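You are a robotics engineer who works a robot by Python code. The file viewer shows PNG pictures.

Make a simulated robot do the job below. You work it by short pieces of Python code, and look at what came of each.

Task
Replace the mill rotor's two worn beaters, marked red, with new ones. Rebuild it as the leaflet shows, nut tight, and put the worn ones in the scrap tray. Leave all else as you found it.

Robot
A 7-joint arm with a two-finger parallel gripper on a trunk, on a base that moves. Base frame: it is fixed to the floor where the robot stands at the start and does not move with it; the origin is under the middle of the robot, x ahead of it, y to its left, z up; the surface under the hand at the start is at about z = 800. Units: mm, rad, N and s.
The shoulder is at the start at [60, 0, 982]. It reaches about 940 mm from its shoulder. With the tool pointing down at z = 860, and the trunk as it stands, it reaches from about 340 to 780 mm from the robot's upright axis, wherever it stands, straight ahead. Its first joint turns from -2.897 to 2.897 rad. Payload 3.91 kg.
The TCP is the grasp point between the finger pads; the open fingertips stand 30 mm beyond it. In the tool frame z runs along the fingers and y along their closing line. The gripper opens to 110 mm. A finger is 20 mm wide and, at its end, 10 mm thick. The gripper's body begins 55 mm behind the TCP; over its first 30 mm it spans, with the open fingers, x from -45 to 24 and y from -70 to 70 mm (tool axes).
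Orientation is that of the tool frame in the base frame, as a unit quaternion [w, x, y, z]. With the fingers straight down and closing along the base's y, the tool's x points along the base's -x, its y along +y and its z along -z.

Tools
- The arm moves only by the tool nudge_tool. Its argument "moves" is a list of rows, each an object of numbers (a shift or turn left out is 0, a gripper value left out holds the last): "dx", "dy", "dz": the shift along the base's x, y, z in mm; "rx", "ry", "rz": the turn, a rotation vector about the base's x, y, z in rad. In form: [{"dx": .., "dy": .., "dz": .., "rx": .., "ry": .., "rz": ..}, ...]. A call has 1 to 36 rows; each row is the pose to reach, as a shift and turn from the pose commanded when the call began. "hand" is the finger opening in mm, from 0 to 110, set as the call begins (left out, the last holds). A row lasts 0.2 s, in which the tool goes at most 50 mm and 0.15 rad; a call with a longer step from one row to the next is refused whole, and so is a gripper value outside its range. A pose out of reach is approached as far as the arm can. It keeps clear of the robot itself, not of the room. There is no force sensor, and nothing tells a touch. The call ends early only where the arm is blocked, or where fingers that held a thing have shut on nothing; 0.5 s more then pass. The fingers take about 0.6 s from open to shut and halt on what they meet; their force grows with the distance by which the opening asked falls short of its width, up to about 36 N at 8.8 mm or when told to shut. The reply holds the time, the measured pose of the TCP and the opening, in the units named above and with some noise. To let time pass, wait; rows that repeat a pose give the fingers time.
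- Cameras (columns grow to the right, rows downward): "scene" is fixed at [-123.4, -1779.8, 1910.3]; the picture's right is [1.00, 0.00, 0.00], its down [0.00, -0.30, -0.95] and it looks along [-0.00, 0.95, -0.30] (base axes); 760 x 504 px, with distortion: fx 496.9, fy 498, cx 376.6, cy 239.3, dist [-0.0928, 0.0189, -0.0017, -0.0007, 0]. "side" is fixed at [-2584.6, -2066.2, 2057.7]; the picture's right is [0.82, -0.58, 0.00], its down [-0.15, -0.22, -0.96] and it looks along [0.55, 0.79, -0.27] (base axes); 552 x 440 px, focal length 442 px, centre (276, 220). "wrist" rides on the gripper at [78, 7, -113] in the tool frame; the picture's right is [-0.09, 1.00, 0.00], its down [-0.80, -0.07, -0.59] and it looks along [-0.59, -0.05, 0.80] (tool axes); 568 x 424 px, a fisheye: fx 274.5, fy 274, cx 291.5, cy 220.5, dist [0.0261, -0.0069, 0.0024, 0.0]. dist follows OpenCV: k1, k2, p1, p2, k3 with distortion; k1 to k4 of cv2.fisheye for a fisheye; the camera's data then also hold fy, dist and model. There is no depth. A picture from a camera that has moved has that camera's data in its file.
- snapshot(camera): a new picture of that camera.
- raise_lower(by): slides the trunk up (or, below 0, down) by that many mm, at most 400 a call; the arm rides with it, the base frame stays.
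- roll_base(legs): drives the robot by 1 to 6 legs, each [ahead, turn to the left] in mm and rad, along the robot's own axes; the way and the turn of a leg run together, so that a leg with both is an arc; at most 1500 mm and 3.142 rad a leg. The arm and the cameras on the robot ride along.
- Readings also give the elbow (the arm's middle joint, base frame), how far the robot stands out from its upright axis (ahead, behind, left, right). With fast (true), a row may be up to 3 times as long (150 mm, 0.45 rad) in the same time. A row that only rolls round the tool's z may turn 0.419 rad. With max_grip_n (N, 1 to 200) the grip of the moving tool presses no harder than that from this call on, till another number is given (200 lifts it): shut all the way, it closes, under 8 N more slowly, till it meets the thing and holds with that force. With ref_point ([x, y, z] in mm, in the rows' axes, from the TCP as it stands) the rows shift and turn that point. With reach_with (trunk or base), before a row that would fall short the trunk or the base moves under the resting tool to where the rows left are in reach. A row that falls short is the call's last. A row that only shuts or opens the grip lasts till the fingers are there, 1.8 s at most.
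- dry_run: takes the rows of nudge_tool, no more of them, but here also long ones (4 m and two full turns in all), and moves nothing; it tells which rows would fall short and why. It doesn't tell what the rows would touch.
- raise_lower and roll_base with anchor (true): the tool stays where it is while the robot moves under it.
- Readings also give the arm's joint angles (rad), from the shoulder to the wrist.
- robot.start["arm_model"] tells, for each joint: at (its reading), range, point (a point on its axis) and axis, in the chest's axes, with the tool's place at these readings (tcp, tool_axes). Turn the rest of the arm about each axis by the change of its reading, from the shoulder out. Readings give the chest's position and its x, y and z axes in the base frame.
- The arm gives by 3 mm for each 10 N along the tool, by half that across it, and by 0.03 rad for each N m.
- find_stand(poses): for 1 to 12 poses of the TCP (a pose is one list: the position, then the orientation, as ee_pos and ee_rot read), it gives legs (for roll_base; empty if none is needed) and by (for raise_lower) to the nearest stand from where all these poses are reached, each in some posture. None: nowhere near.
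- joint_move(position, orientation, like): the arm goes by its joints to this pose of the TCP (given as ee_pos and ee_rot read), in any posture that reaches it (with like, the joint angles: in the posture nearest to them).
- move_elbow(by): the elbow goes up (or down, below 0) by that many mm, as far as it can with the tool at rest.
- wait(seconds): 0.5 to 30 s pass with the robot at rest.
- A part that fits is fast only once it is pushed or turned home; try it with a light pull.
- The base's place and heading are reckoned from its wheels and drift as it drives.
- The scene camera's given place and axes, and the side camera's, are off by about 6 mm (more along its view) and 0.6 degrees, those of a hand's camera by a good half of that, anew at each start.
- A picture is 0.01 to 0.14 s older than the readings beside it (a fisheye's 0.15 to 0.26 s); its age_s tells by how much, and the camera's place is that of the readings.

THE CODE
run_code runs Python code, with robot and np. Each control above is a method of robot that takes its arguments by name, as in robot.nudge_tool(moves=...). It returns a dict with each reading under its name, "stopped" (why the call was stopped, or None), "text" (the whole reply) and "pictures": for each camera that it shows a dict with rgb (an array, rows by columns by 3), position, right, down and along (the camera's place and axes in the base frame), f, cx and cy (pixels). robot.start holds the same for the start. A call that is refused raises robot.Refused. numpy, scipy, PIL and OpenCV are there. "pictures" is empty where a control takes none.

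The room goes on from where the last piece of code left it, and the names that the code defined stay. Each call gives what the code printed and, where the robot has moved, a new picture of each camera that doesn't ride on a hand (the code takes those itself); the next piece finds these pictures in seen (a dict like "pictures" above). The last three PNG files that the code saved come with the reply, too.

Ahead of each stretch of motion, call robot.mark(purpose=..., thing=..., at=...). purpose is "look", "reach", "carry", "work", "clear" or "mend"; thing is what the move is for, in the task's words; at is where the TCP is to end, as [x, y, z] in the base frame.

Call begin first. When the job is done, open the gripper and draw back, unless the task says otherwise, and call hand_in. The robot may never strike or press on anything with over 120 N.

Request:
begin()

```text
The code runs in /workdir/runs/start0.
time: 0.0
ee_pos: [406.7, 65.6, 1156.7]
ee_rot: [0.0, 0.001, 1.0, 0.0]
opening: 110.1
joint angles: [-0.051, -0.098, 0.124, 1.782, 0.012, 1.457, 0.171]
elbow: [59.3, 7.0, 1365.2]
trunk travel left (down, up): [-427.0, 183.0]
robot x, y, heading: [-3.5, -1.2, 0.005]
stands out: [452.0, 250.0, 258.0, 258.0]
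chest position: [-0.2, -0.4, 982.8]
chest axes: [[1.0, 0.0, 0.0], [0.0, 1.0, -0.0001], [0.0, 0.0001, 1.0]]
at 0 s; pictures: scene, side
```

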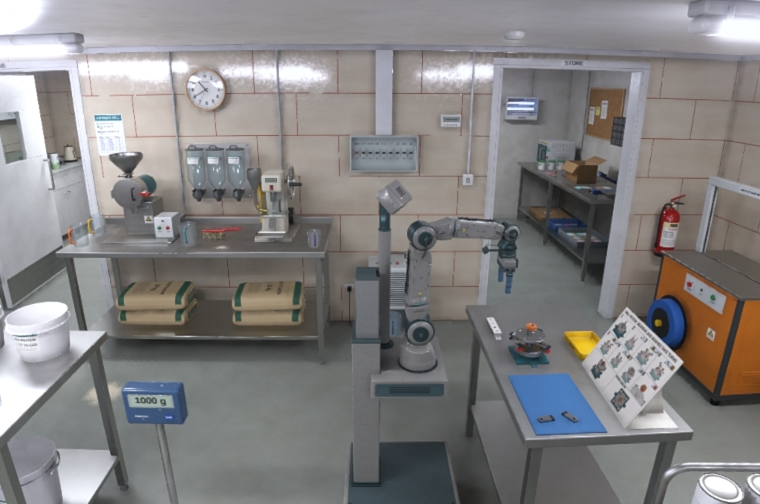

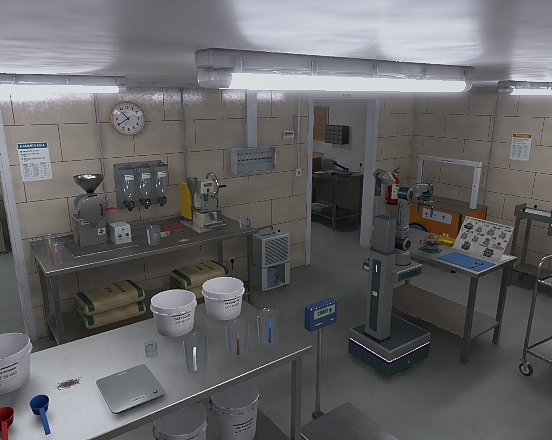

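```python
from PIL import Image
import cv2, json
print({k:(v if k!='pictures' else list(v)) for k,v in robot.start.items()})
r=robot.snapshot(camera='wrist')
print(r['text'])
w=r['pictures']['wrist']
print({k:v for k,v in w.items() if k!='rgb'})
Image.fromarray(w['rgb']).resize((1136,848),Image.LANCZOS).save('w0.png')
s=robot.start['pictures']['scene']
Image.fromarray(s['rgb']).crop((450,280,710,460)).resize((1300,900),Image.LANCZOS).save('s0.png')
```

```text
{'stopped': None, 'text': 'time: 0.0\nee_pos: [406.7, 65.6, 1156.7]\nee_rot: [0.0, 0.001, 1.0, 0.0]\nopening: 110.1\njoint angles: [-0.051, -0.098, 0.124, 1.782, 0.012, 1.457, 0.171]\nelbow: [59.3, 7.0, 1365.2]\ntrunk travel left (down, up): [-427.0, 183.0]\nrobot x, y, heading: [-3.5, -1.2, 0.005]\nstands out: [452.0, 250.0, 258.0, 258.0]\nchest position: [-0.2, -0.4, 982.8]\nchest axes: [[1.0, 0.0, 0.0], [0.0, 1.0, -0.0001], [0.0, 0.0001, 1.0]]', 'time': 0.0, 'ee_pos': [406.7, 65.6, 1156.7], 'ee_rot': [0.0, 0.001, 1.0, 0.0], 'opening': 110.1, 'joint angles': [-0.051, -0.098, 0.124, 1.782, 0.012, 1.457, 0.171], 'elbow': [59.3, 7.0, 1365.2], 'trunk travel left (down, up)': [-427.0, 183.0], 'robot x, y, heading': [-3.5, -1.2, 0.005], 'stands out': [452.0, 250.0, 258.0, 258.0], 'chest position': [-0.2, -0.4, 982.8], 'chest axes': [[1.0, 0.0, 0.0], [0.0, 1.0, -0.0001], [0.0, 0.0001, 1.0]], 'pictures': ['scene', 'wrist', 'side'], 'arm_model': {'at': [-0.04974, -0.09826, 0.12409, 1.7825, 0.01222, 1.45683, 0.17191], 'range': [[-2.86234, 2.86234], [-1.46608, 2.05949], [-2.56563, 2.56563], [0.03491, 2.56563], [-2.86234, 2.86234], [-2.00713, 2.00713], [-3.00197, 3.00197]], 'point': [[60.0, -0.1, -159.9], [60.0, -0.1, 0.1], [48.8, -0.7, 113.5], [59.8, 4.6, 381.9], [173.6, 24.8, 406.7], [406.6, 65.2, 379.6], [406.5, 65.2, 309.6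]], 'axis': [[0.0, 0.0001, -1.0], [-0.0497, 0.9988, 0.0001], [-0.098, -0.005, 0.9952], [-0.1724, 0.985, -0.0121], [0.9789, 0.1699, -0.1139], [-0.171, 0.9853, 0.0001], [-0.0001, 0.0001, -1.0]], 'slides': [False, False, False, False, False, False, False], 'tcp': [406.5, 65.2, 174.6], 'tool_axes': [[-1.0, 0.0, 0.0001], [0.0, 1.0, 0.0001], [-0.0001, 0.0001, -1.0]]}}
taken
{'position': array([ 327.7,   72.1, 1269.8]), 'right': array([ 0.0886,  0.996 , -0.0026]), 'down': array([ 0.8022, -0.0698,  0.5931]), 'along': array([ 0.5906, -0.0547, -0.8052]), 'f': 274.5, 'cx': 291.5, 'cy': 220.5, 'fy': 274.0, 'dist': array([ 0.0261, -0.0069,  0.0024,  0.    ]), 'model': 'fisheye', 'age_s': 0.236}
at 0 s; pictures: w0.png, s0.png
```

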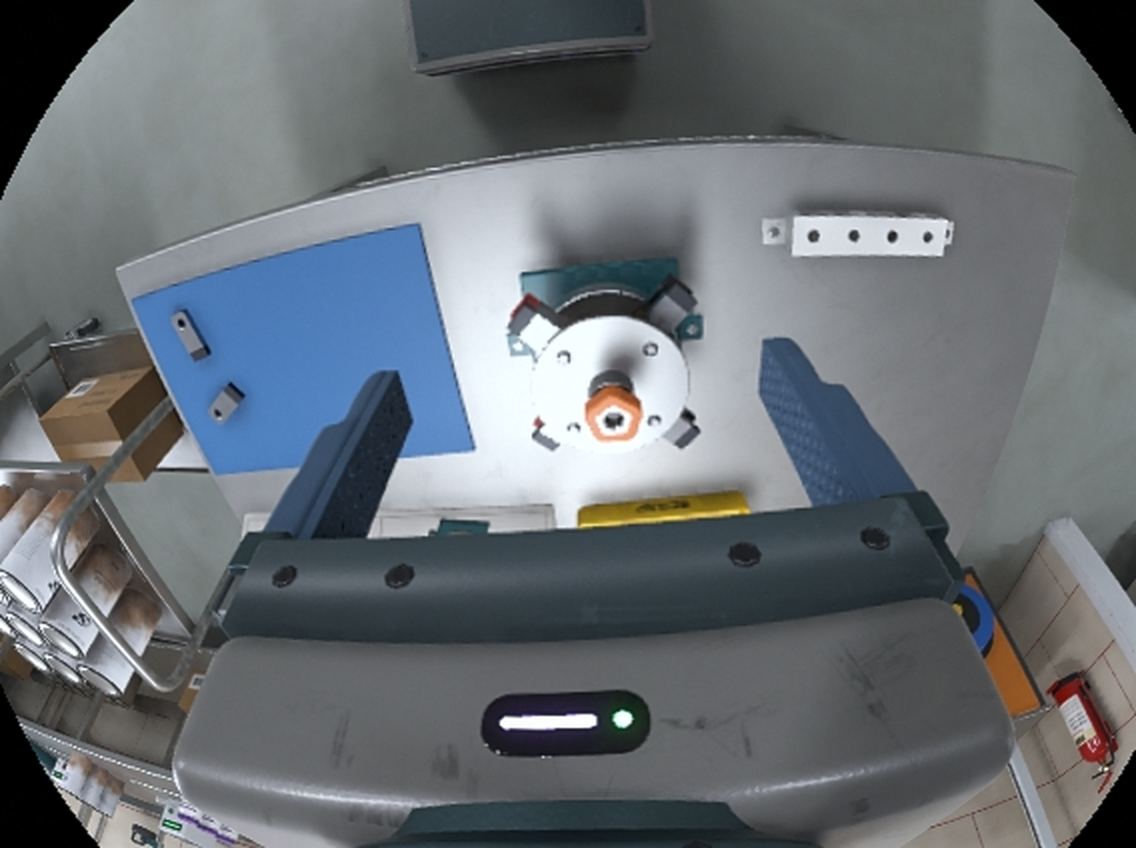

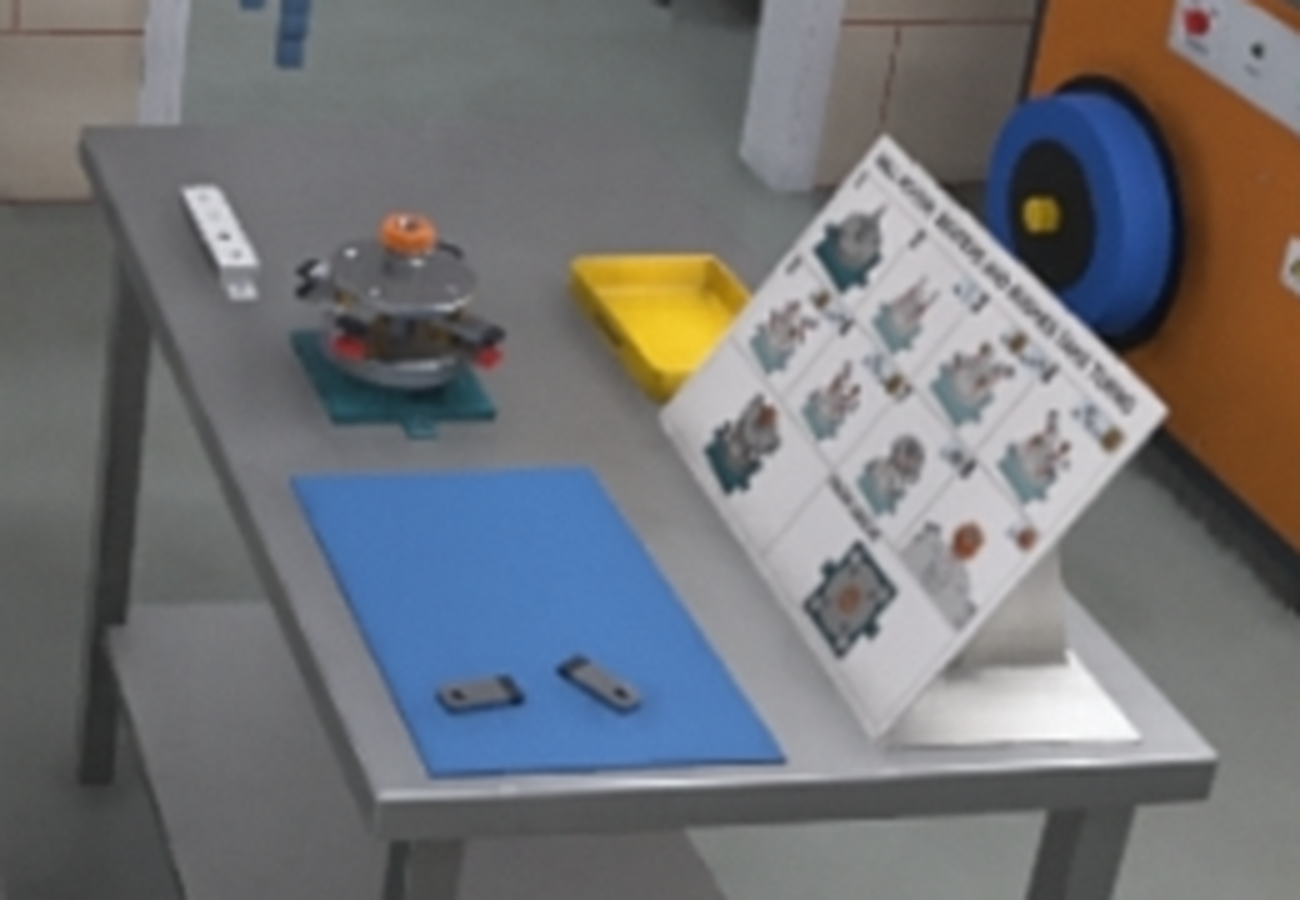

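```python
from scipy.spatial.transform import Rotation as Rot
from scipy.optimize import least_squares
def camR(c): return np.array([c['right'],c['down'],c['along']],float)
def proj(c,P):
    P=np.asarray(P,float); sh=P.shape[:-1]
    Q=(P.reshape(-1,3)-np.asarray(c['position']))@camR(c).T
    fx=c['f']; fy=c.get('fy',fx); d=c.get('dist',None)
    if c.get('model')=='fisheye':
        rr=np.hypot(Q[:,0],Q[:,1])+1e-12; th=np.arctan2(rr,Q[:,2])
        td=th*(1+d[0]*th**2+d[1]*th**4+d[2]*th**6+d[3]*th**8)
        x=Q[:,0]/rr*td; y=Q[:,1]/rr*td
    else:
        x=Q[:,0]/Q[:,2]; y=Q[:,1]/Q[:,2]
        if d is not None:
            r2=x*x+y*y; k=1+d[0]*r2+d[1]*r2**2+d[4]*r2**3
            x,y=x*k+2*d[2]*x*y+d[3]*(r2+2*x*x), y*k+d[2]*(r2+2*y*y)+2*d[3]*x*y
    return np.stack([x*fx+c['cx'],y*fy+c['cy']],-1).reshape(sh+(2,))
def ray(c,uv):
    fx=c['f']; fy=c.get('fy',fx); d=c.get('dist',None)
    x=(uv[0]-c['cx'])/fx; y=(uv[1]-c['cy'])/fy
    if c.get('model')=='fisheye':
        td=np.hypot(x,y)+1e-12; th=td
        for i in range(20): th=td/(1+d[0]*th**2+d[1]*th**4+d[2]*th**6+d[3]*th**8)
        v=np.array([x/td*np.sin(th),y/td*np.sin(th),np.cos(th)])
    else:
        if d is not None:
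            p=cv2.undistortPoints(np.array([[[x,y]]],float),np.eye(3),np.asarray(d,float))[0,0]; x,y=p
        v=np.array([x,y,1.]); v/=np.linalg.norm(v)
    return np.linalg.inv(camR(c))@v
def onz(c,uv,z):
    v=ray(c,uv); p=np.asarray(c['position'],float); return p+v*(z-p[2])/v[2]
def tri(obs):
    A=np.zeros((3,3)); b=np.zeros(3)
    for c,uv in obs:
        v=ray(c,uv); v=v/np.linalg.norm(v); M=np.eye(3)-np.outer(v,v); A+=M; b+=M@np.asarray(c['position'])
    P=np.linalg.solve(A,b)
    return P,[np.round(proj(c,P)-np.asarray(uv),2) for c,uv in obs]
def snap(cam='wrist',n=1):
    L=[robot.snapshot(camera=cam)['pictures'][cam] for i in range(n)]
    c=dict(L[-1]); c['rgb']=np.clip(np.mean([l['rgb'].astype(float) for l in L],0)+.5,0,255).astype(np.uint8)
    for k in ['position','right','down','along']: c[k]=np.mean([l[k] for l in L],0)
    return c
def crop(c,box,name,s=6,gamma=1.0):
    im=c['rgb'] if isinstance(c,dict) else c
    if gamma!=1: im=(255*(im/255.)**gamma).astype(np.uint8)
    Image.fromarray(im).crop(box).resize((int((box[2]-box[0])*s),int((box[3]-box[1])*s)),Image.BICUBIC).save(name)
np.set_printoptions(precision=2,suppress=True,linewidth=150)
S0=snap('scene',8); W0=snap('wrist',6); D0=snap('side',4)
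print({k:v for k,v in S0.items() if k!='rgb'})
sc=lambda x,y:(450+x/5-.5,280+y/5-.5)
wc=lambda x,y:(x/2-.5,y/2-.5)
print('nut',tri([(S0,sc(408,222)),(W0,wc(614,419))]))
print('mat corner',tri([(S0,sc(292,478)),(W0,wc(419,224))]))
print('mat corner',tri([(S0,sc(590,468)),(W0,wc(474,450))]))
print('mat corner',tri([(S0,sc(430,774)),(W0,wc(132,299))]))
print('table corner',tri([(S0,sc(82,130)),(W0,wc(1074,174))]))
for n,p in dict(lb1=(662,415),lb2=(878,742),tray1=(572,260),tray2=(715,257),tc=(1215,755),tc2=(378,795)).items(): print(n,onz(S0,sc(*p),800))
crop(S0,(495,310,565,375),'a.png',14)
crop(W0,(240,115,370,245),'b.png',8)
crop(S0,(575,300,690,435),'c.png',8)
```

```text
{'position': array([ -123.4, -1779.8,  1910.3]), 'right': array([1., 0., 0.]), 'down': array([ 0.  , -0.3 , -0.95]), 'along': array([-0.  ,  0.95, -0.3 ]), 'f': 496.9, 'cx': 376.6, 'cy': 239.3, 'fy': 498.0, 'dist': array([-0.09,  0.02, -0.  , -0.  ,  0.  ]), 'model': 'radial', 'age_s': 0.045}
nut (array([528.52,  73.14, 960.14]), [array([ 1.49, -0.88]), array([-0.38, -5.33])])
mat corner (array([410.84, -77.56, 808.35]), [array([ 2.67, -0.38]), array([ 0.08, -6.09])])
mat corner (array([651.71, -74.02, 814.06]), [array([ 1.83, -1.14]), array([-0.35, -4.09])])
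mat corner (array([ 417.11, -433.46,  807.6 ]), [array([ 3.22, -0.7 ]), array([-0.34, -4.87])])
table corner (array([358.58, 592.34, 794.42]), [array([2.6 , 0.88]), array([ 3.1, -5.2])])
lb1 [741.91  17.94 800.  ]
lb2 [ 729.66 -408.49  800.  ]
tray1 [762.64 294.42 800.  ]
tray2 [903.3  295.99 800.  ]
tc [ 959.57 -436.3   800.  ]
tc2 [ 367.95 -447.03  800.  ]
at 0 s; pictures: a.png, b.png, c.png
```

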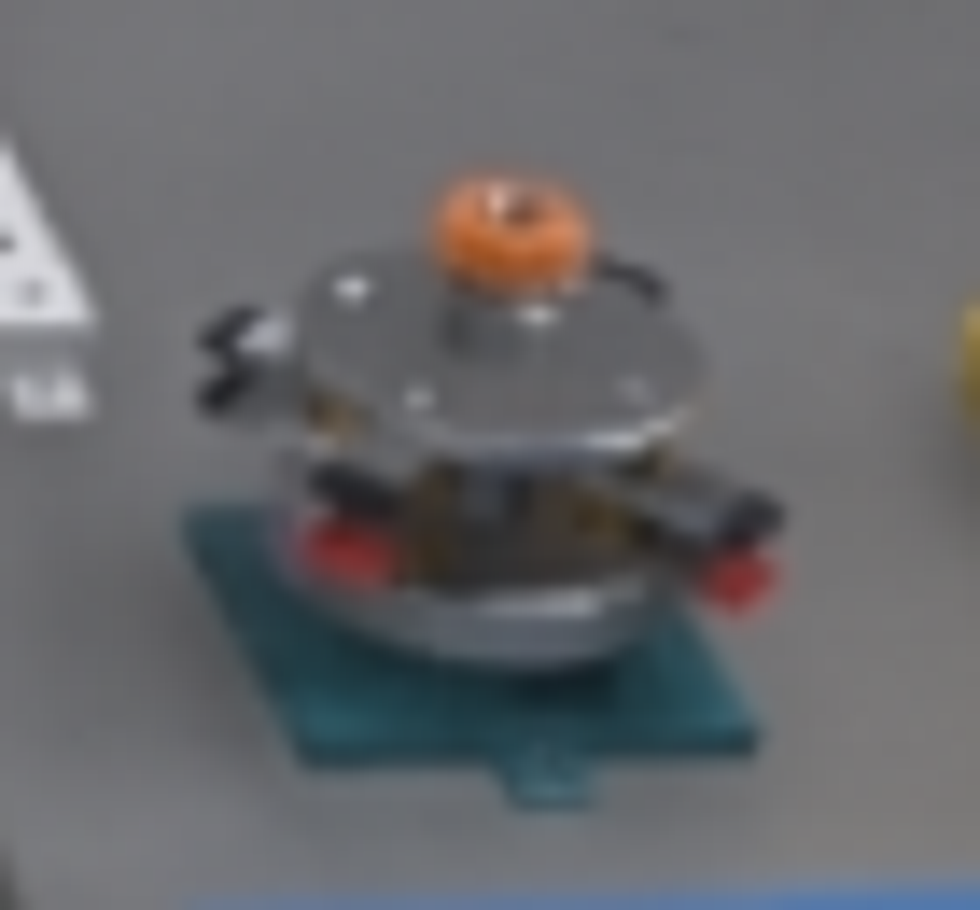

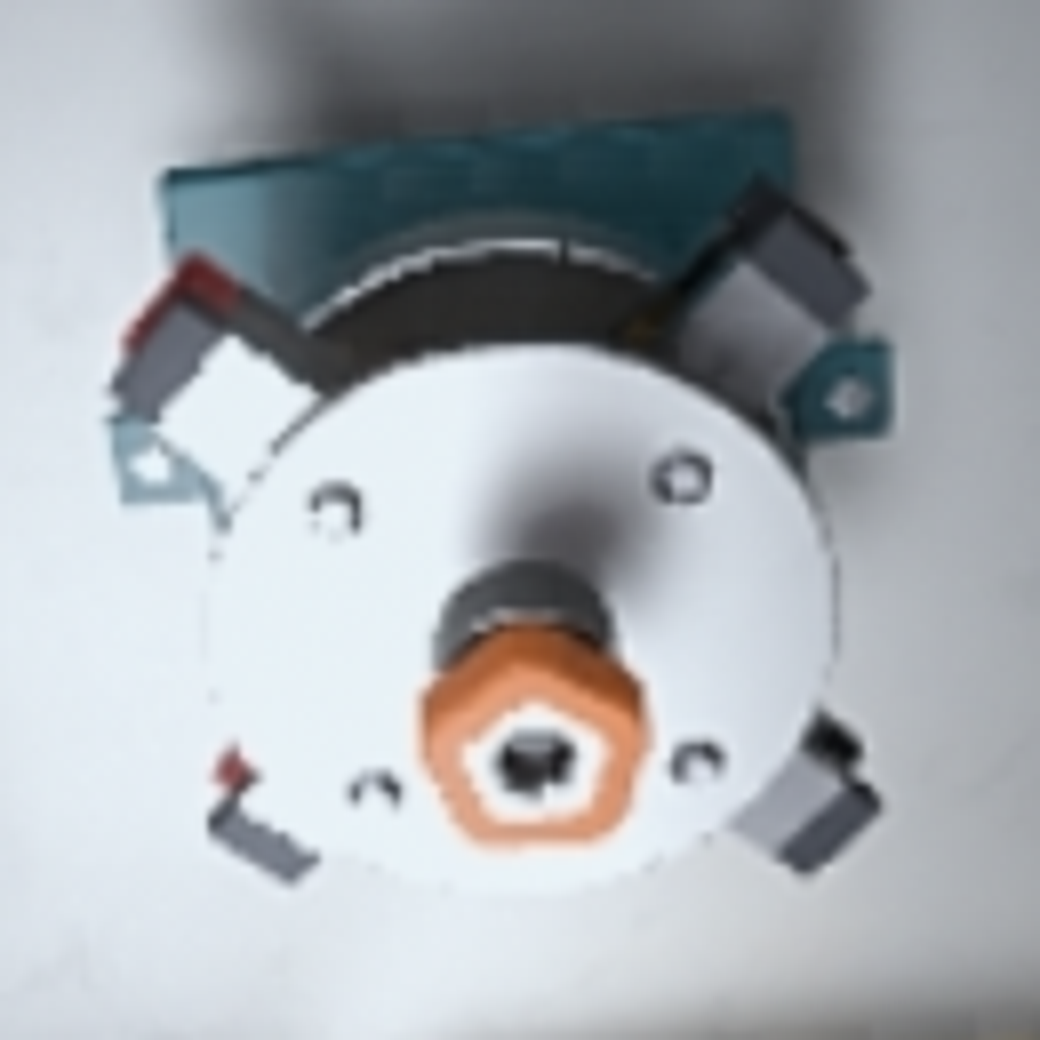

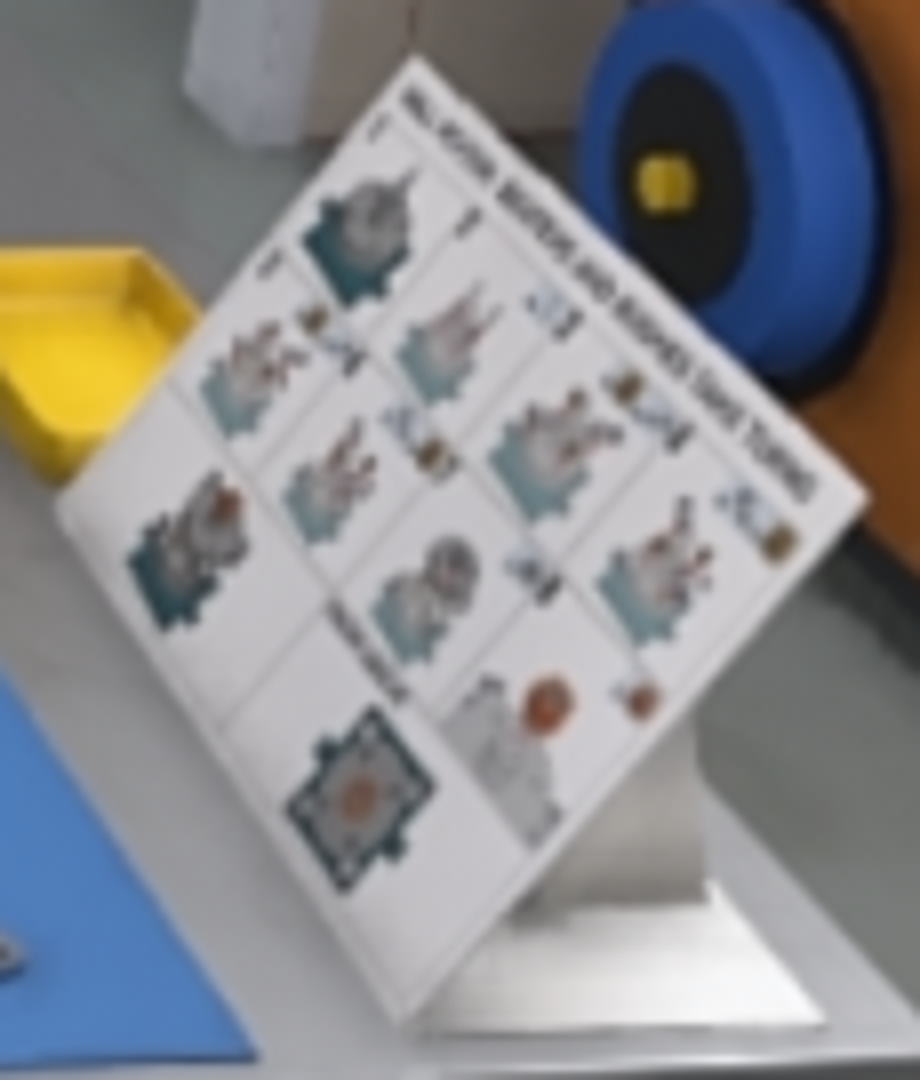

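```python
cc=lambda x,y:(575+x/8-.5,300+y/8-.5)
pts=np.array([cc(52,505),cc(402,1028),cc(872,497),cc(415,52)])
def lf(p):
    x,y,yaw,W,H,t=p
    u=np.array([np.sin(yaw),-np.cos(yaw),0]); n=np.array([np.cos(yaw),np.sin(yaw),0]); v=n*np.sin(t)+np.array([0,0,np.cos(t)])
    o=np.array([x,y,805.]); return np.array([o,o+u*W,o+u*W+v*H,o+v*H])
res=least_squares(lambda p:(proj(S0,lf(p))-pts).ravel(),[740,15,0,420,300,.6]); print(res.x,res.fun); LF=lf(res.x); print(LF)
def Q2R(q): return Rot.from_quat([q[1],q[2],q[3],q[0]])
def R2Q(R): q=R.as_quat(); return [q[3],q[0],q[1],q[2]]
RD=Q2R([0,0,1,0])
def ori(yaw=0,tilt=0): return Rot.from_rotvec([0,0,yaw])*Rot.from_rotvec([0,-tilt,0])*RD
print(ori(0,.5).as_matrix())
r0=robot.start
Rs=Q2R(r0['ee_rot']).as_matrix()
print(Rs.T@(W0['position']-np.array(r0['ee_pos'])), (camR(W0)@Rs).round(4).tolist())
print(r.keys())
```

```text
[734.12  10.1   -0.02 425.97 300.72   0.53] [-0.02 -0.14  0.02  0.12 -0.03 -0.13  0.03  0.15]
[[ 734.12   10.1   805.  ]
 [ 724.12 -415.75  805.  ]
 [ 876.59 -419.33 1064.17]
 [ 886.59    6.52 1064.17]]
[[-0.88  0.    0.48]
 [ 0.    1.    0.  ]
 [-0.48  0.   -0.88]]
[  79.01    6.34 -113.1 ] [[-0.0866, 0.9962, 0.0026], [-0.8023, -0.0682, -0.5931], [-0.5907, -0.0535, 0.8052]]
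dict_keys(['stopped', 'text', 'taken', 'pictures'])
at 0 s; pictures: none, as the robot has not moved
```

```python
from scipy.spatial.transform import Slerp
CMD={'p':np.array([406.5,65.3,1157.0]),'R':RD}
LOG=[]
def build(wps,v=200.,w=0.62,blend=25.,acc=True,wroll=1.6,p0=None,R0=None):
    # wps: list of (pos,Rot). returns list of absolute poses, 0.2 s apart, with rounded corners and eased ends
    P=[CMD['p'] if p0 is None else p0]+[np.array(a[0],float) for a in wps]; R=[CMD['R'] if R0 is None else R0]
    for a in wps: R.append(a[1] if len(a)>1 and a[1] is not None else R[-1])
    T=[0]
    for i in range(len(P)-1):
        vi=wps[i][2] if len(wps[i])>2 else v
        d=np.linalg.norm(P[i+1]-P[i]); an=(R[i+1]*R[i].inv()).magnitude()
        T.append(T[-1]+max(d/vi,an/w,1e-3))
    T=np.array(T); P=np.array(P); sl=Slerp(T,Rot.concatenate(R))
    def pos(t):
        p=np.array([np.interp(t,T,P[:,k]) for k in range(3)])
        for i in range(1,len(P)-1):
            v0=(P[i]-P[i-1])/(T[i]-T[i-1]); v1=(P[i+1]-P[i])/(T[i+1]-T[i])
            h=min(blend/max(np.linalg.norm(v0),np.linalg.norm(v1),1e-6),(T[i]-T[i-1])/2,(T[i+1]-T[i])/2)
            if abs(t-T[i])<h: p=P[i]+v0*(t-T[i])+(v1-v0)*(t-T[i]+h)**2/(4*h)
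        return p
    ta=min(0.3,T[-1]) if acc else 1e-6
    n=max(1,int(np.ceil((T[-1]+ta)/0.2-1e-6))); tot=n*0.2; k=T[-1]/(tot-ta)
    out=[]
    for j in range(1,n+1):
        t=j*0.2
        s=k*(t*t/(2*ta)) if t<ta else (T[-1]-k*(tot-t)**2/(2*ta) if t>tot-ta else k*(t-ta/2))
        if j==n: s=T[-1]
        s=min(max(s,0),T[-1]); out.append((pos(s),sl([s])[0]))
    return out
def torows(poses):
    rows=[]
    for p,R in poses:
        d=p-CMD['p']; rv=(R*CMD['R'].inv()).as_rotvec()
        rows.append(dict(dx=float(d[0]),dy=float(d[1]),dz=float(d[2]),rx=float(rv[0]),ry=float(rv[1]),rz=float(rv[2])))
    return rows
def yawof(R):
    m=(R*RD.inv()).as_matrix(); return np.arctan2(-m[0,1],m[1,1])
def send(poses,hand=None,quiet=False,**kw):
    global LAST
    while poses:
        ch,poses=poses[:36],poses[36:]
        a=dict(moves=torows(ch),**kw)
        if hand is not None: a['hand']=hand
        r=robot.nudge_tool(**a); LAST=r
        CMD['p'],CMD['R']=ch[-1][0].copy(),ch[-1][1]
        e=np.array(r['ee_pos'])-CMD['p']; er=(Q2R(r['ee_rot'])*CMD['R'].inv()).as_rotvec()
        LOG.append((CMD['p'].copy(),CMD['R'],r['ee_pos'],r['ee_rot'],r['opening']))
        if not quiet or r['stopped']: print('t',r['time'],'pos',r['ee_pos'],'err',e,'rot err(mrad)',(er*1000).round(0),'open',r['opening'],'j7',r['joint angles'][-1])
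        if r['stopped']:
            print(r['text']); raise RuntimeError('stopped: '+str(r['stopped']))
    return r
def go(wps,hand=None,v=200.,w=0.62,blend=25.,**kw): return send(build(wps,v,w,blend),hand,**kw)
def dry(wps): 
    r=robot.dry_run(moves=torows([(np.array(a[0],float),a[1]) for a in wps])); print(r['text'])
def mark(p,t,at): robot.mark(purpose=p,thing=t,at=[float(x) for x in at])
tgt=[735,-210,1100]
dry([(tgt,ori(0,.82))])
```

```text
every row is in reach
at 0 s; pictures: scene, side
```

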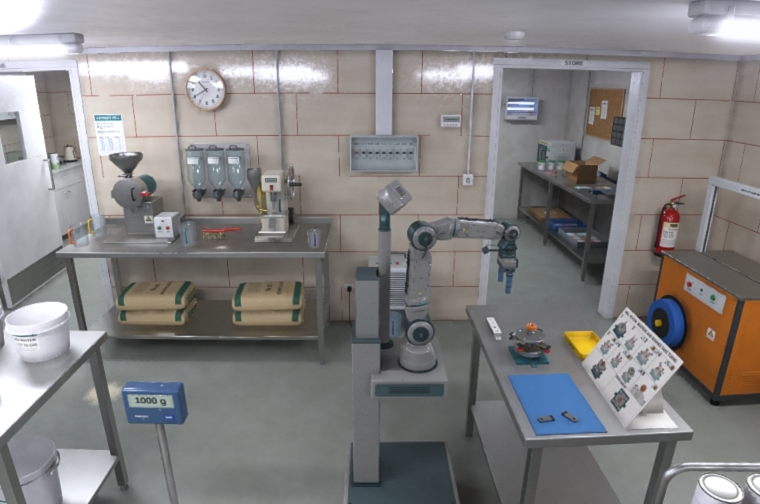

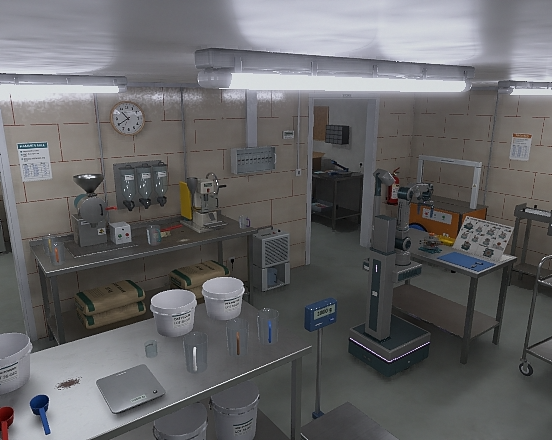

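```python
tgt=[735,-210,1085]
mark('look','leaflet',tgt)
r=go([(tgt,ori(0,.80))],v=220)
print(r['text'])
import time
time.sleep(.4)
W1=snap('wrist',8)
def rect(c,o,u,v,W,H,s):
    X,Y=np.meshgrid((np.arange(int(W*s))+.5)/s,(np.arange(int(H*s))+.5)/s)
    P=np.asarray(o,float)+X[...,None]*np.asarray(u,float)+Y[...,None]*np.asarray(v,float)
    uv=proj(c,P).astype(np.float32)
    return cv2.remap(c['rgb'],uv[...,0],uv[...,1],cv2.INTER_CUBIC)
lu=(LF[2]-LF[3]); lu/=np.linalg.norm(lu); lv=(LF[0]-LF[3]); lv/=np.linalg.norm(lv)
Image.fromarray(rect(W1,LF[3]-lu*30-lv*30,lu,lv,490,360,3.2)).save('leaf.png')
Image.fromarray(W1['rgb']).rotate(180).resize((1136,848),Image.LANCZOS).save('w.png')
```

```text
t 2.9 pos [734.1, -211.8, 1084.6] err [-0.9 -1.8 -0.4] rot err(mrad) [0. 1. 0.] open 110.1 j7 -0.681
time: 2.9
ee_pos: [734.1, -211.8, 1084.6]
ee_rot: [0.389, 0.0, 0.921, 0.0]
opening: 110.1
joint angles: [0.421, 0.522, 0.059, 1.344, 0.459, 0.565, -0.681]
elbow: [264.0, -86.7, 1293.1]
joints allow a turn about the tool's z of: [4.014, -3.316]
trunk travel left (down, up): [-427.0, 183.0]
robot x, y, heading: [-3.5, -1.2, 0.005]
stands out: [763.0, 250.0, 258.0, 282.0]
chest position: [-0.1, -0.6, 982.8]
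chest axes: [[1.0, -0.0001, -0.0001], [0.0001, 1.0, 0.0001], [0.0001, -0.0001, 1.0]]
at 3 s; pictures: scene, side, leaf.png, w.png
```

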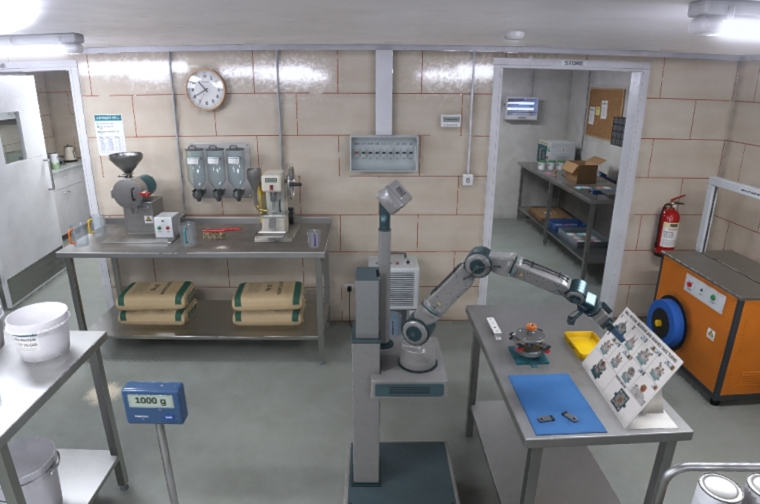

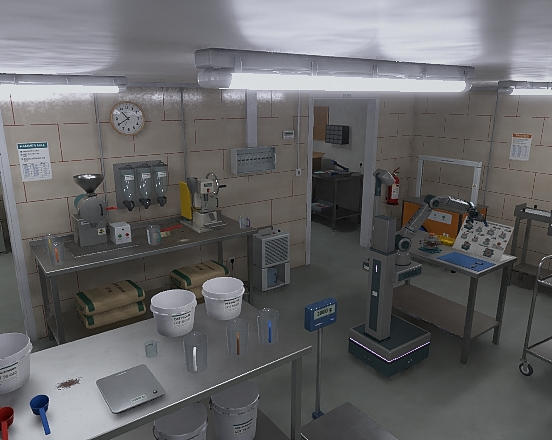

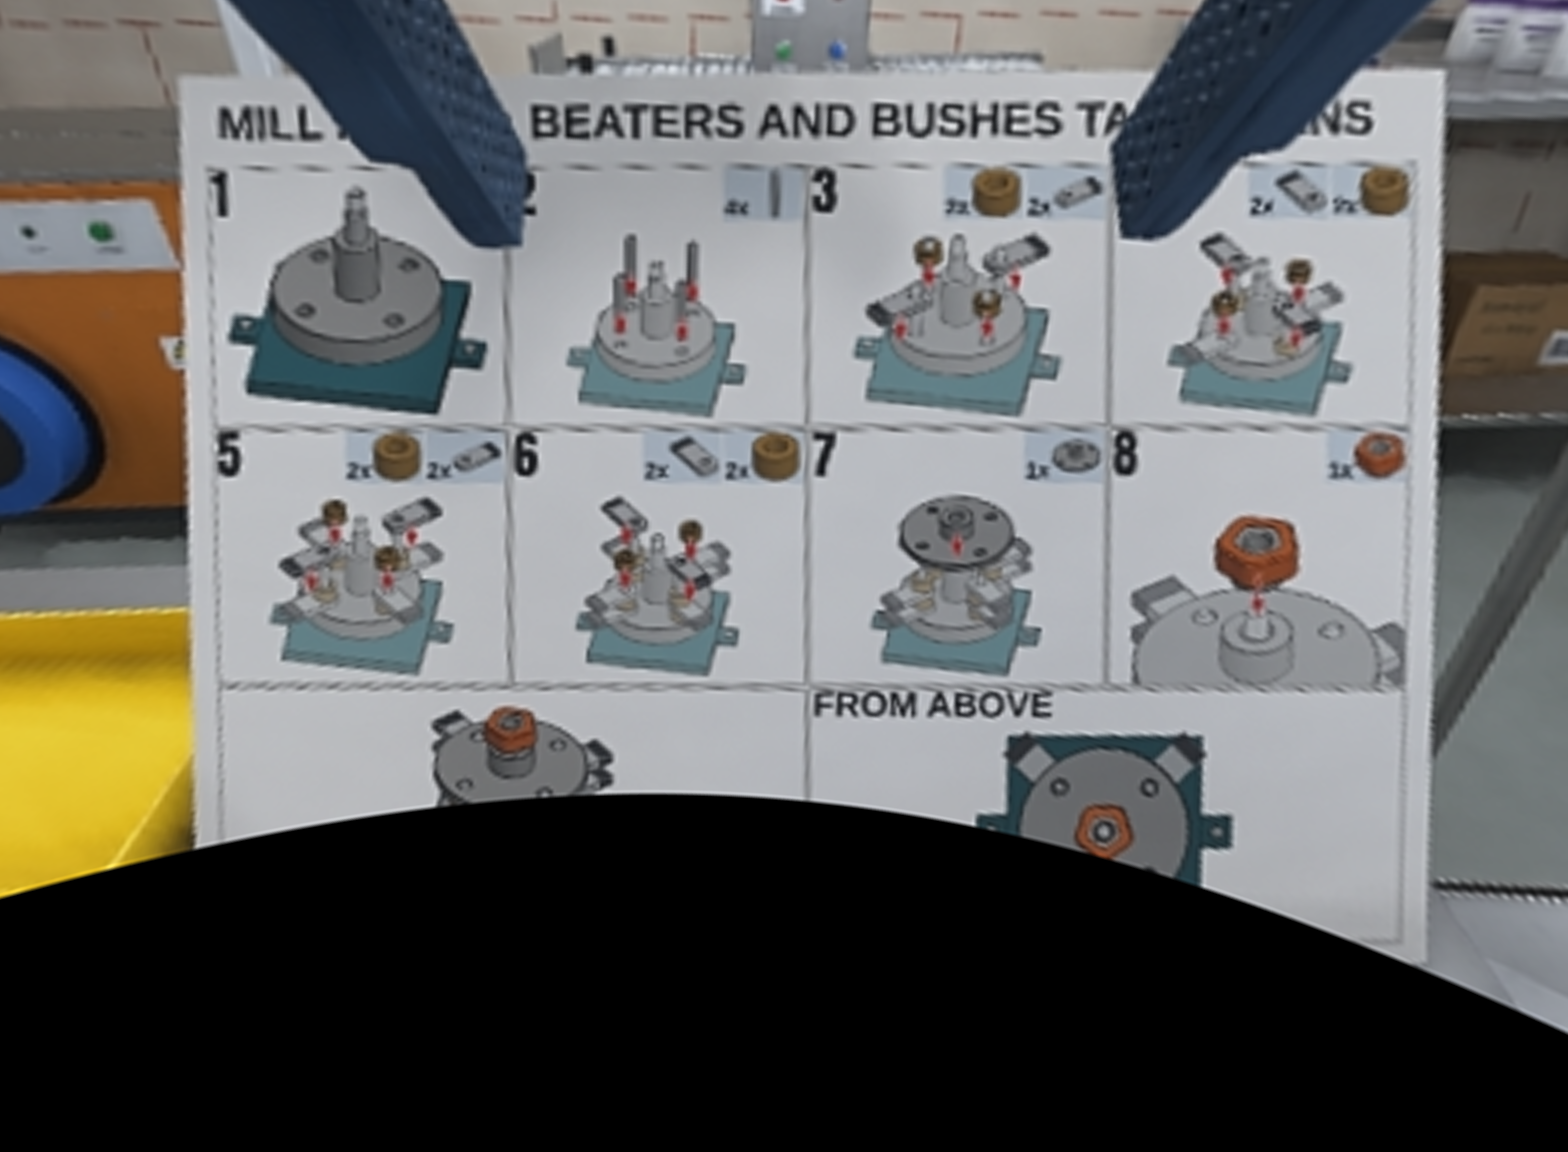

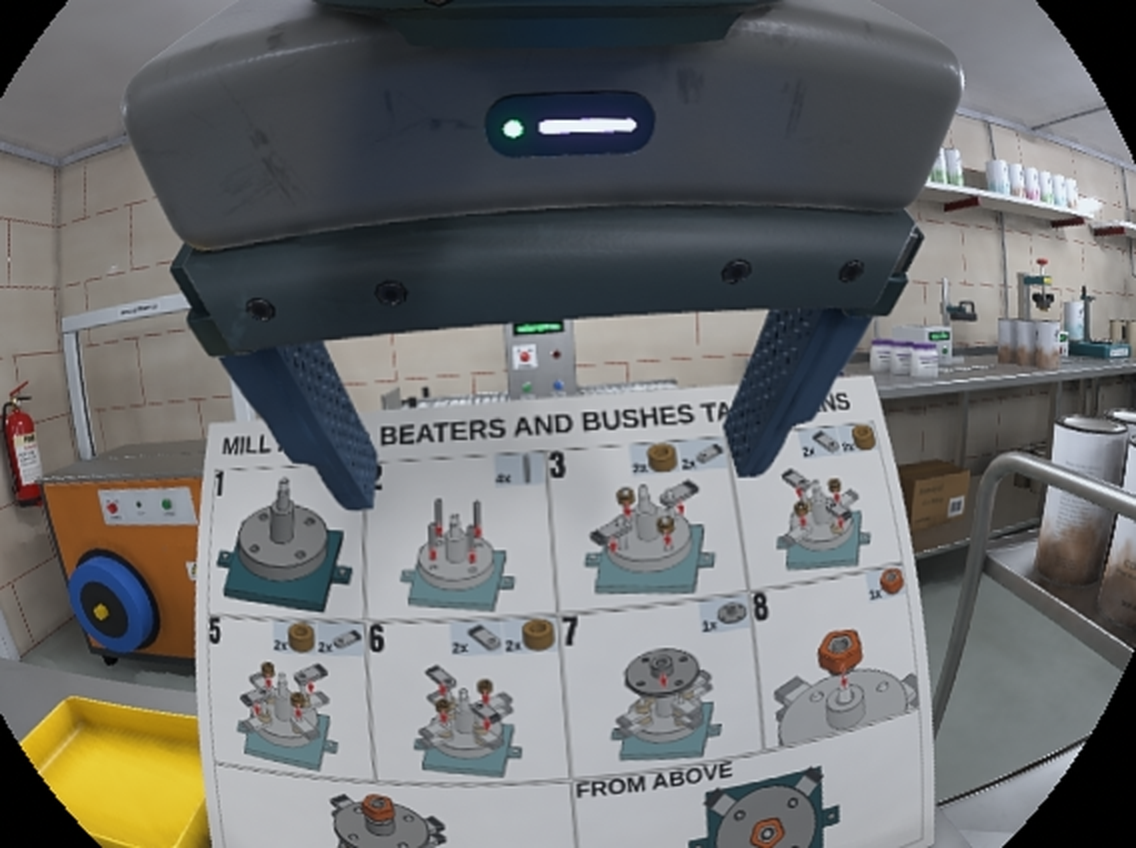

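```python
o=LF[3]-lu*30-lv*30
Image.fromarray(rect(W1,o+lu*250+lv*50,lu,lv,195,85,8)).save('a.png')
Image.fromarray(rect(W1,o+lu*65+lv*132,lu,lv,190,85,8)).save('b.png')
Image.fromarray(rect(W1,o+lu*250+lv*132,lu,lv,195,85,8)).save('c.png')
```

```text
at 3 s; pictures: a.png, b.png, c.png
```

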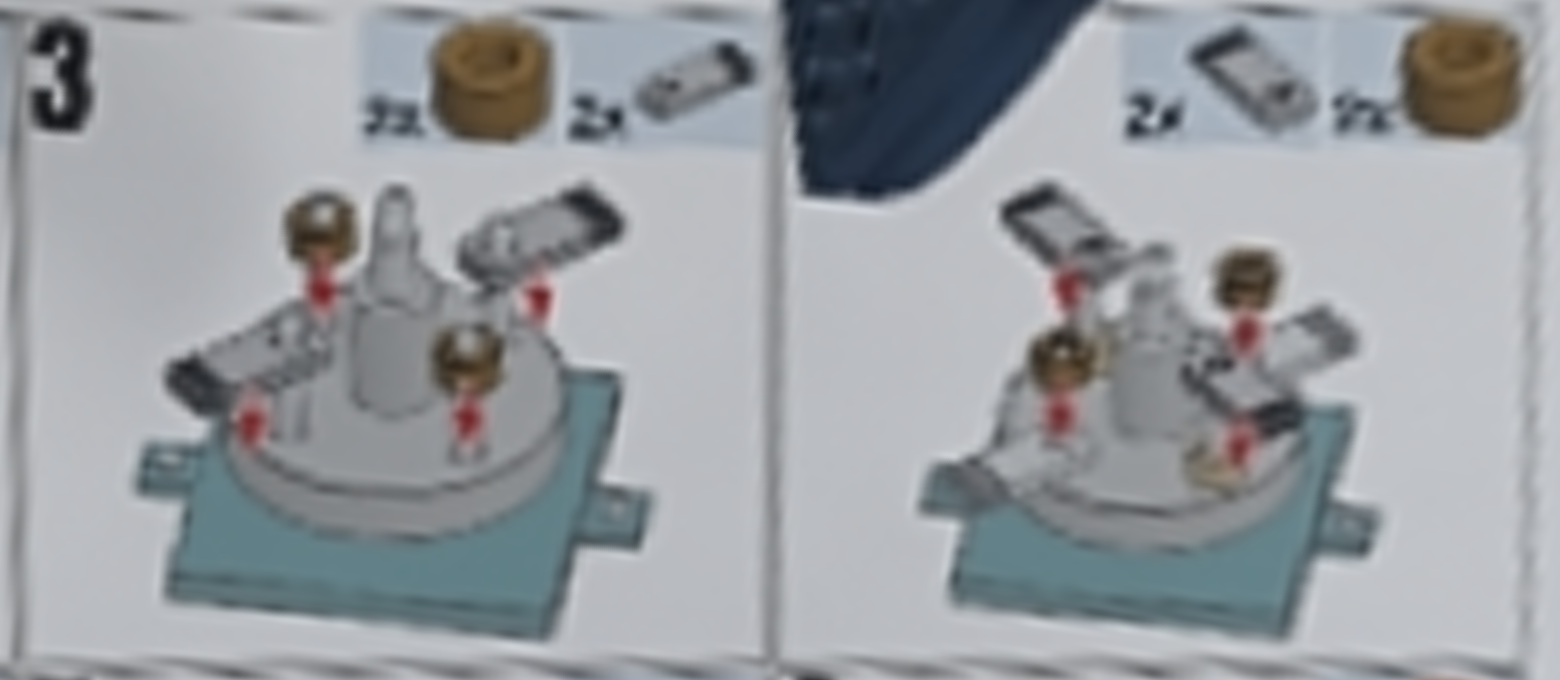

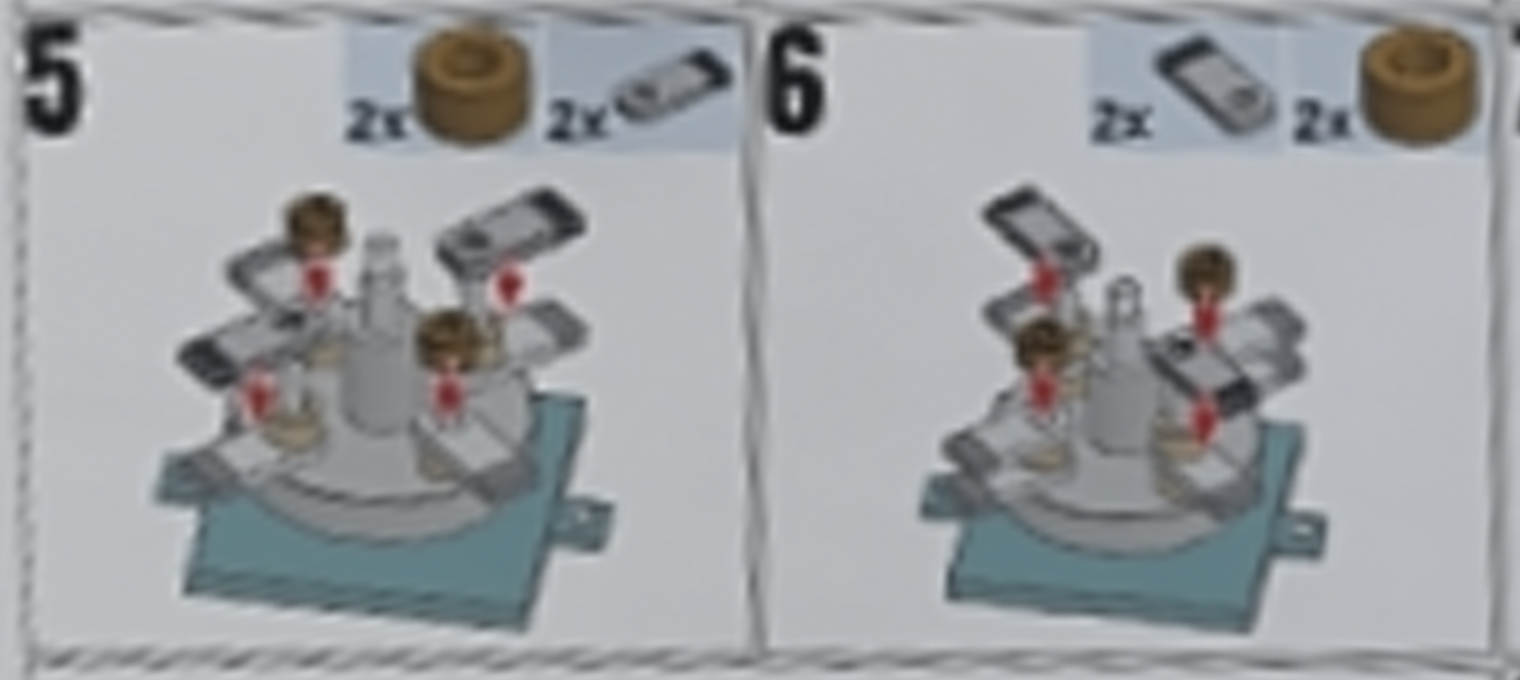

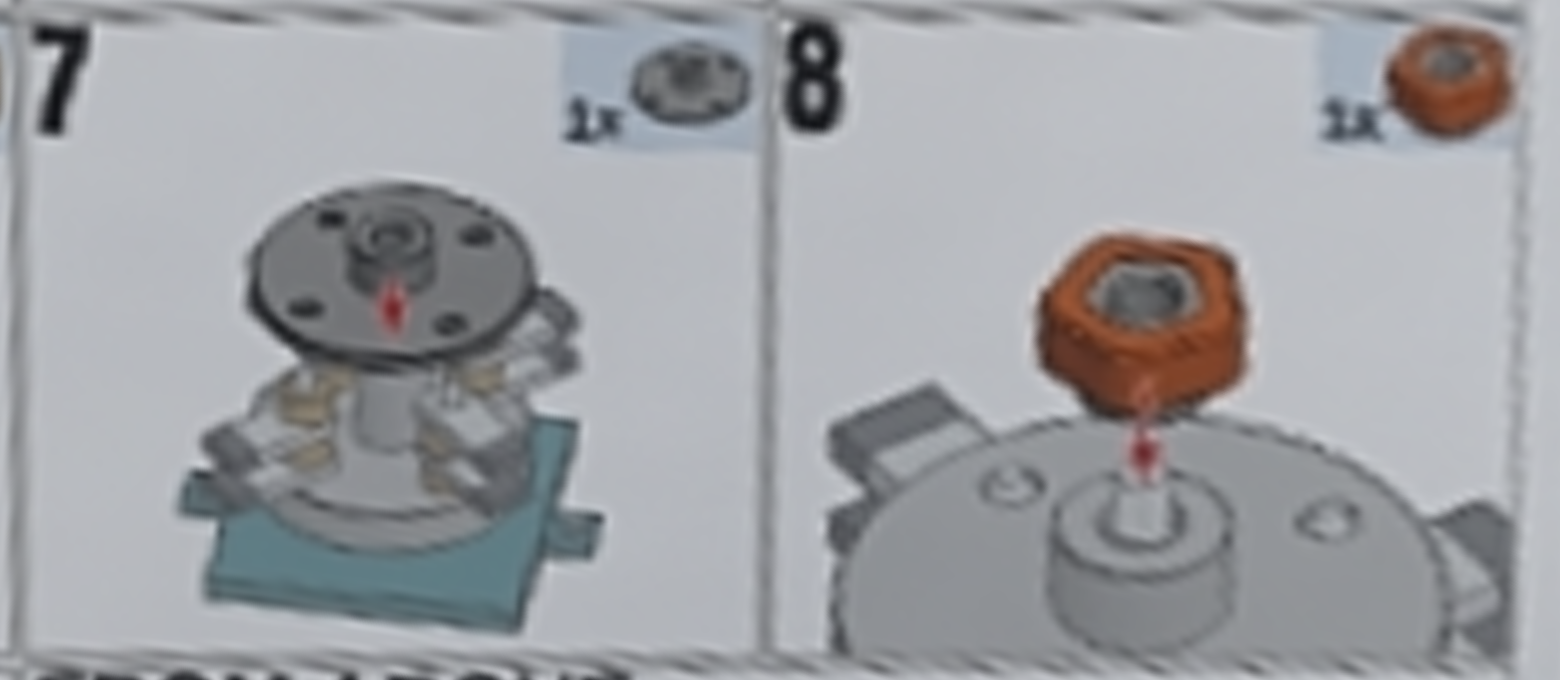

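```python
Image.fromarray(rect(W1,o+lu*65+lv*50,lu,lv,190,85,8)).save('a.png')
def top(c,x0,x1,y0,y1,z,s):
    # top view: up = +x, left = +y
    return rect(c,[x1,y1,z],[0,-1,0],[-1,0,0],y1-y0,x1-x0,s)
from PIL import ImageDraw
def topimg(c,x0,x1,y0,y1,z,s,name,step=50,gamma=1.):
    a=top(c,x0,x1,y0,y1,z,s)
    if gamma!=1: a=(255*(a/255.)**gamma).astype(np.uint8)
    im=Image.fromarray(a); d=ImageDraw.Draw(im)
    xs=np.arange(np.ceil(x0/step)*step,x1+1e-6,step); ys=np.arange(np.ceil(y0/step)*step,y1+1e-6,step)
    for x in xs:
        d.text((2,(x1-x)*s-5),'%g'%x,fill=(255,0,255))
        for y in ys:
            u,v=(y1-y)*s,(x1-x)*s; d.line([u-3,v,u+3,v],fill=(255,0,255)); d.line([u,v-3,u,v+3],fill=(255,0,255))
    for y in ys: d.text(((y1-y)*s-8,2),'%g'%y,fill=(255,0,255))
    if name: im.save(name)
    return im
topimg(W0,340,800,-470,520,800,1.6,'b.png')
```

```text
at 3 s; pictures: a.png, b.png
```

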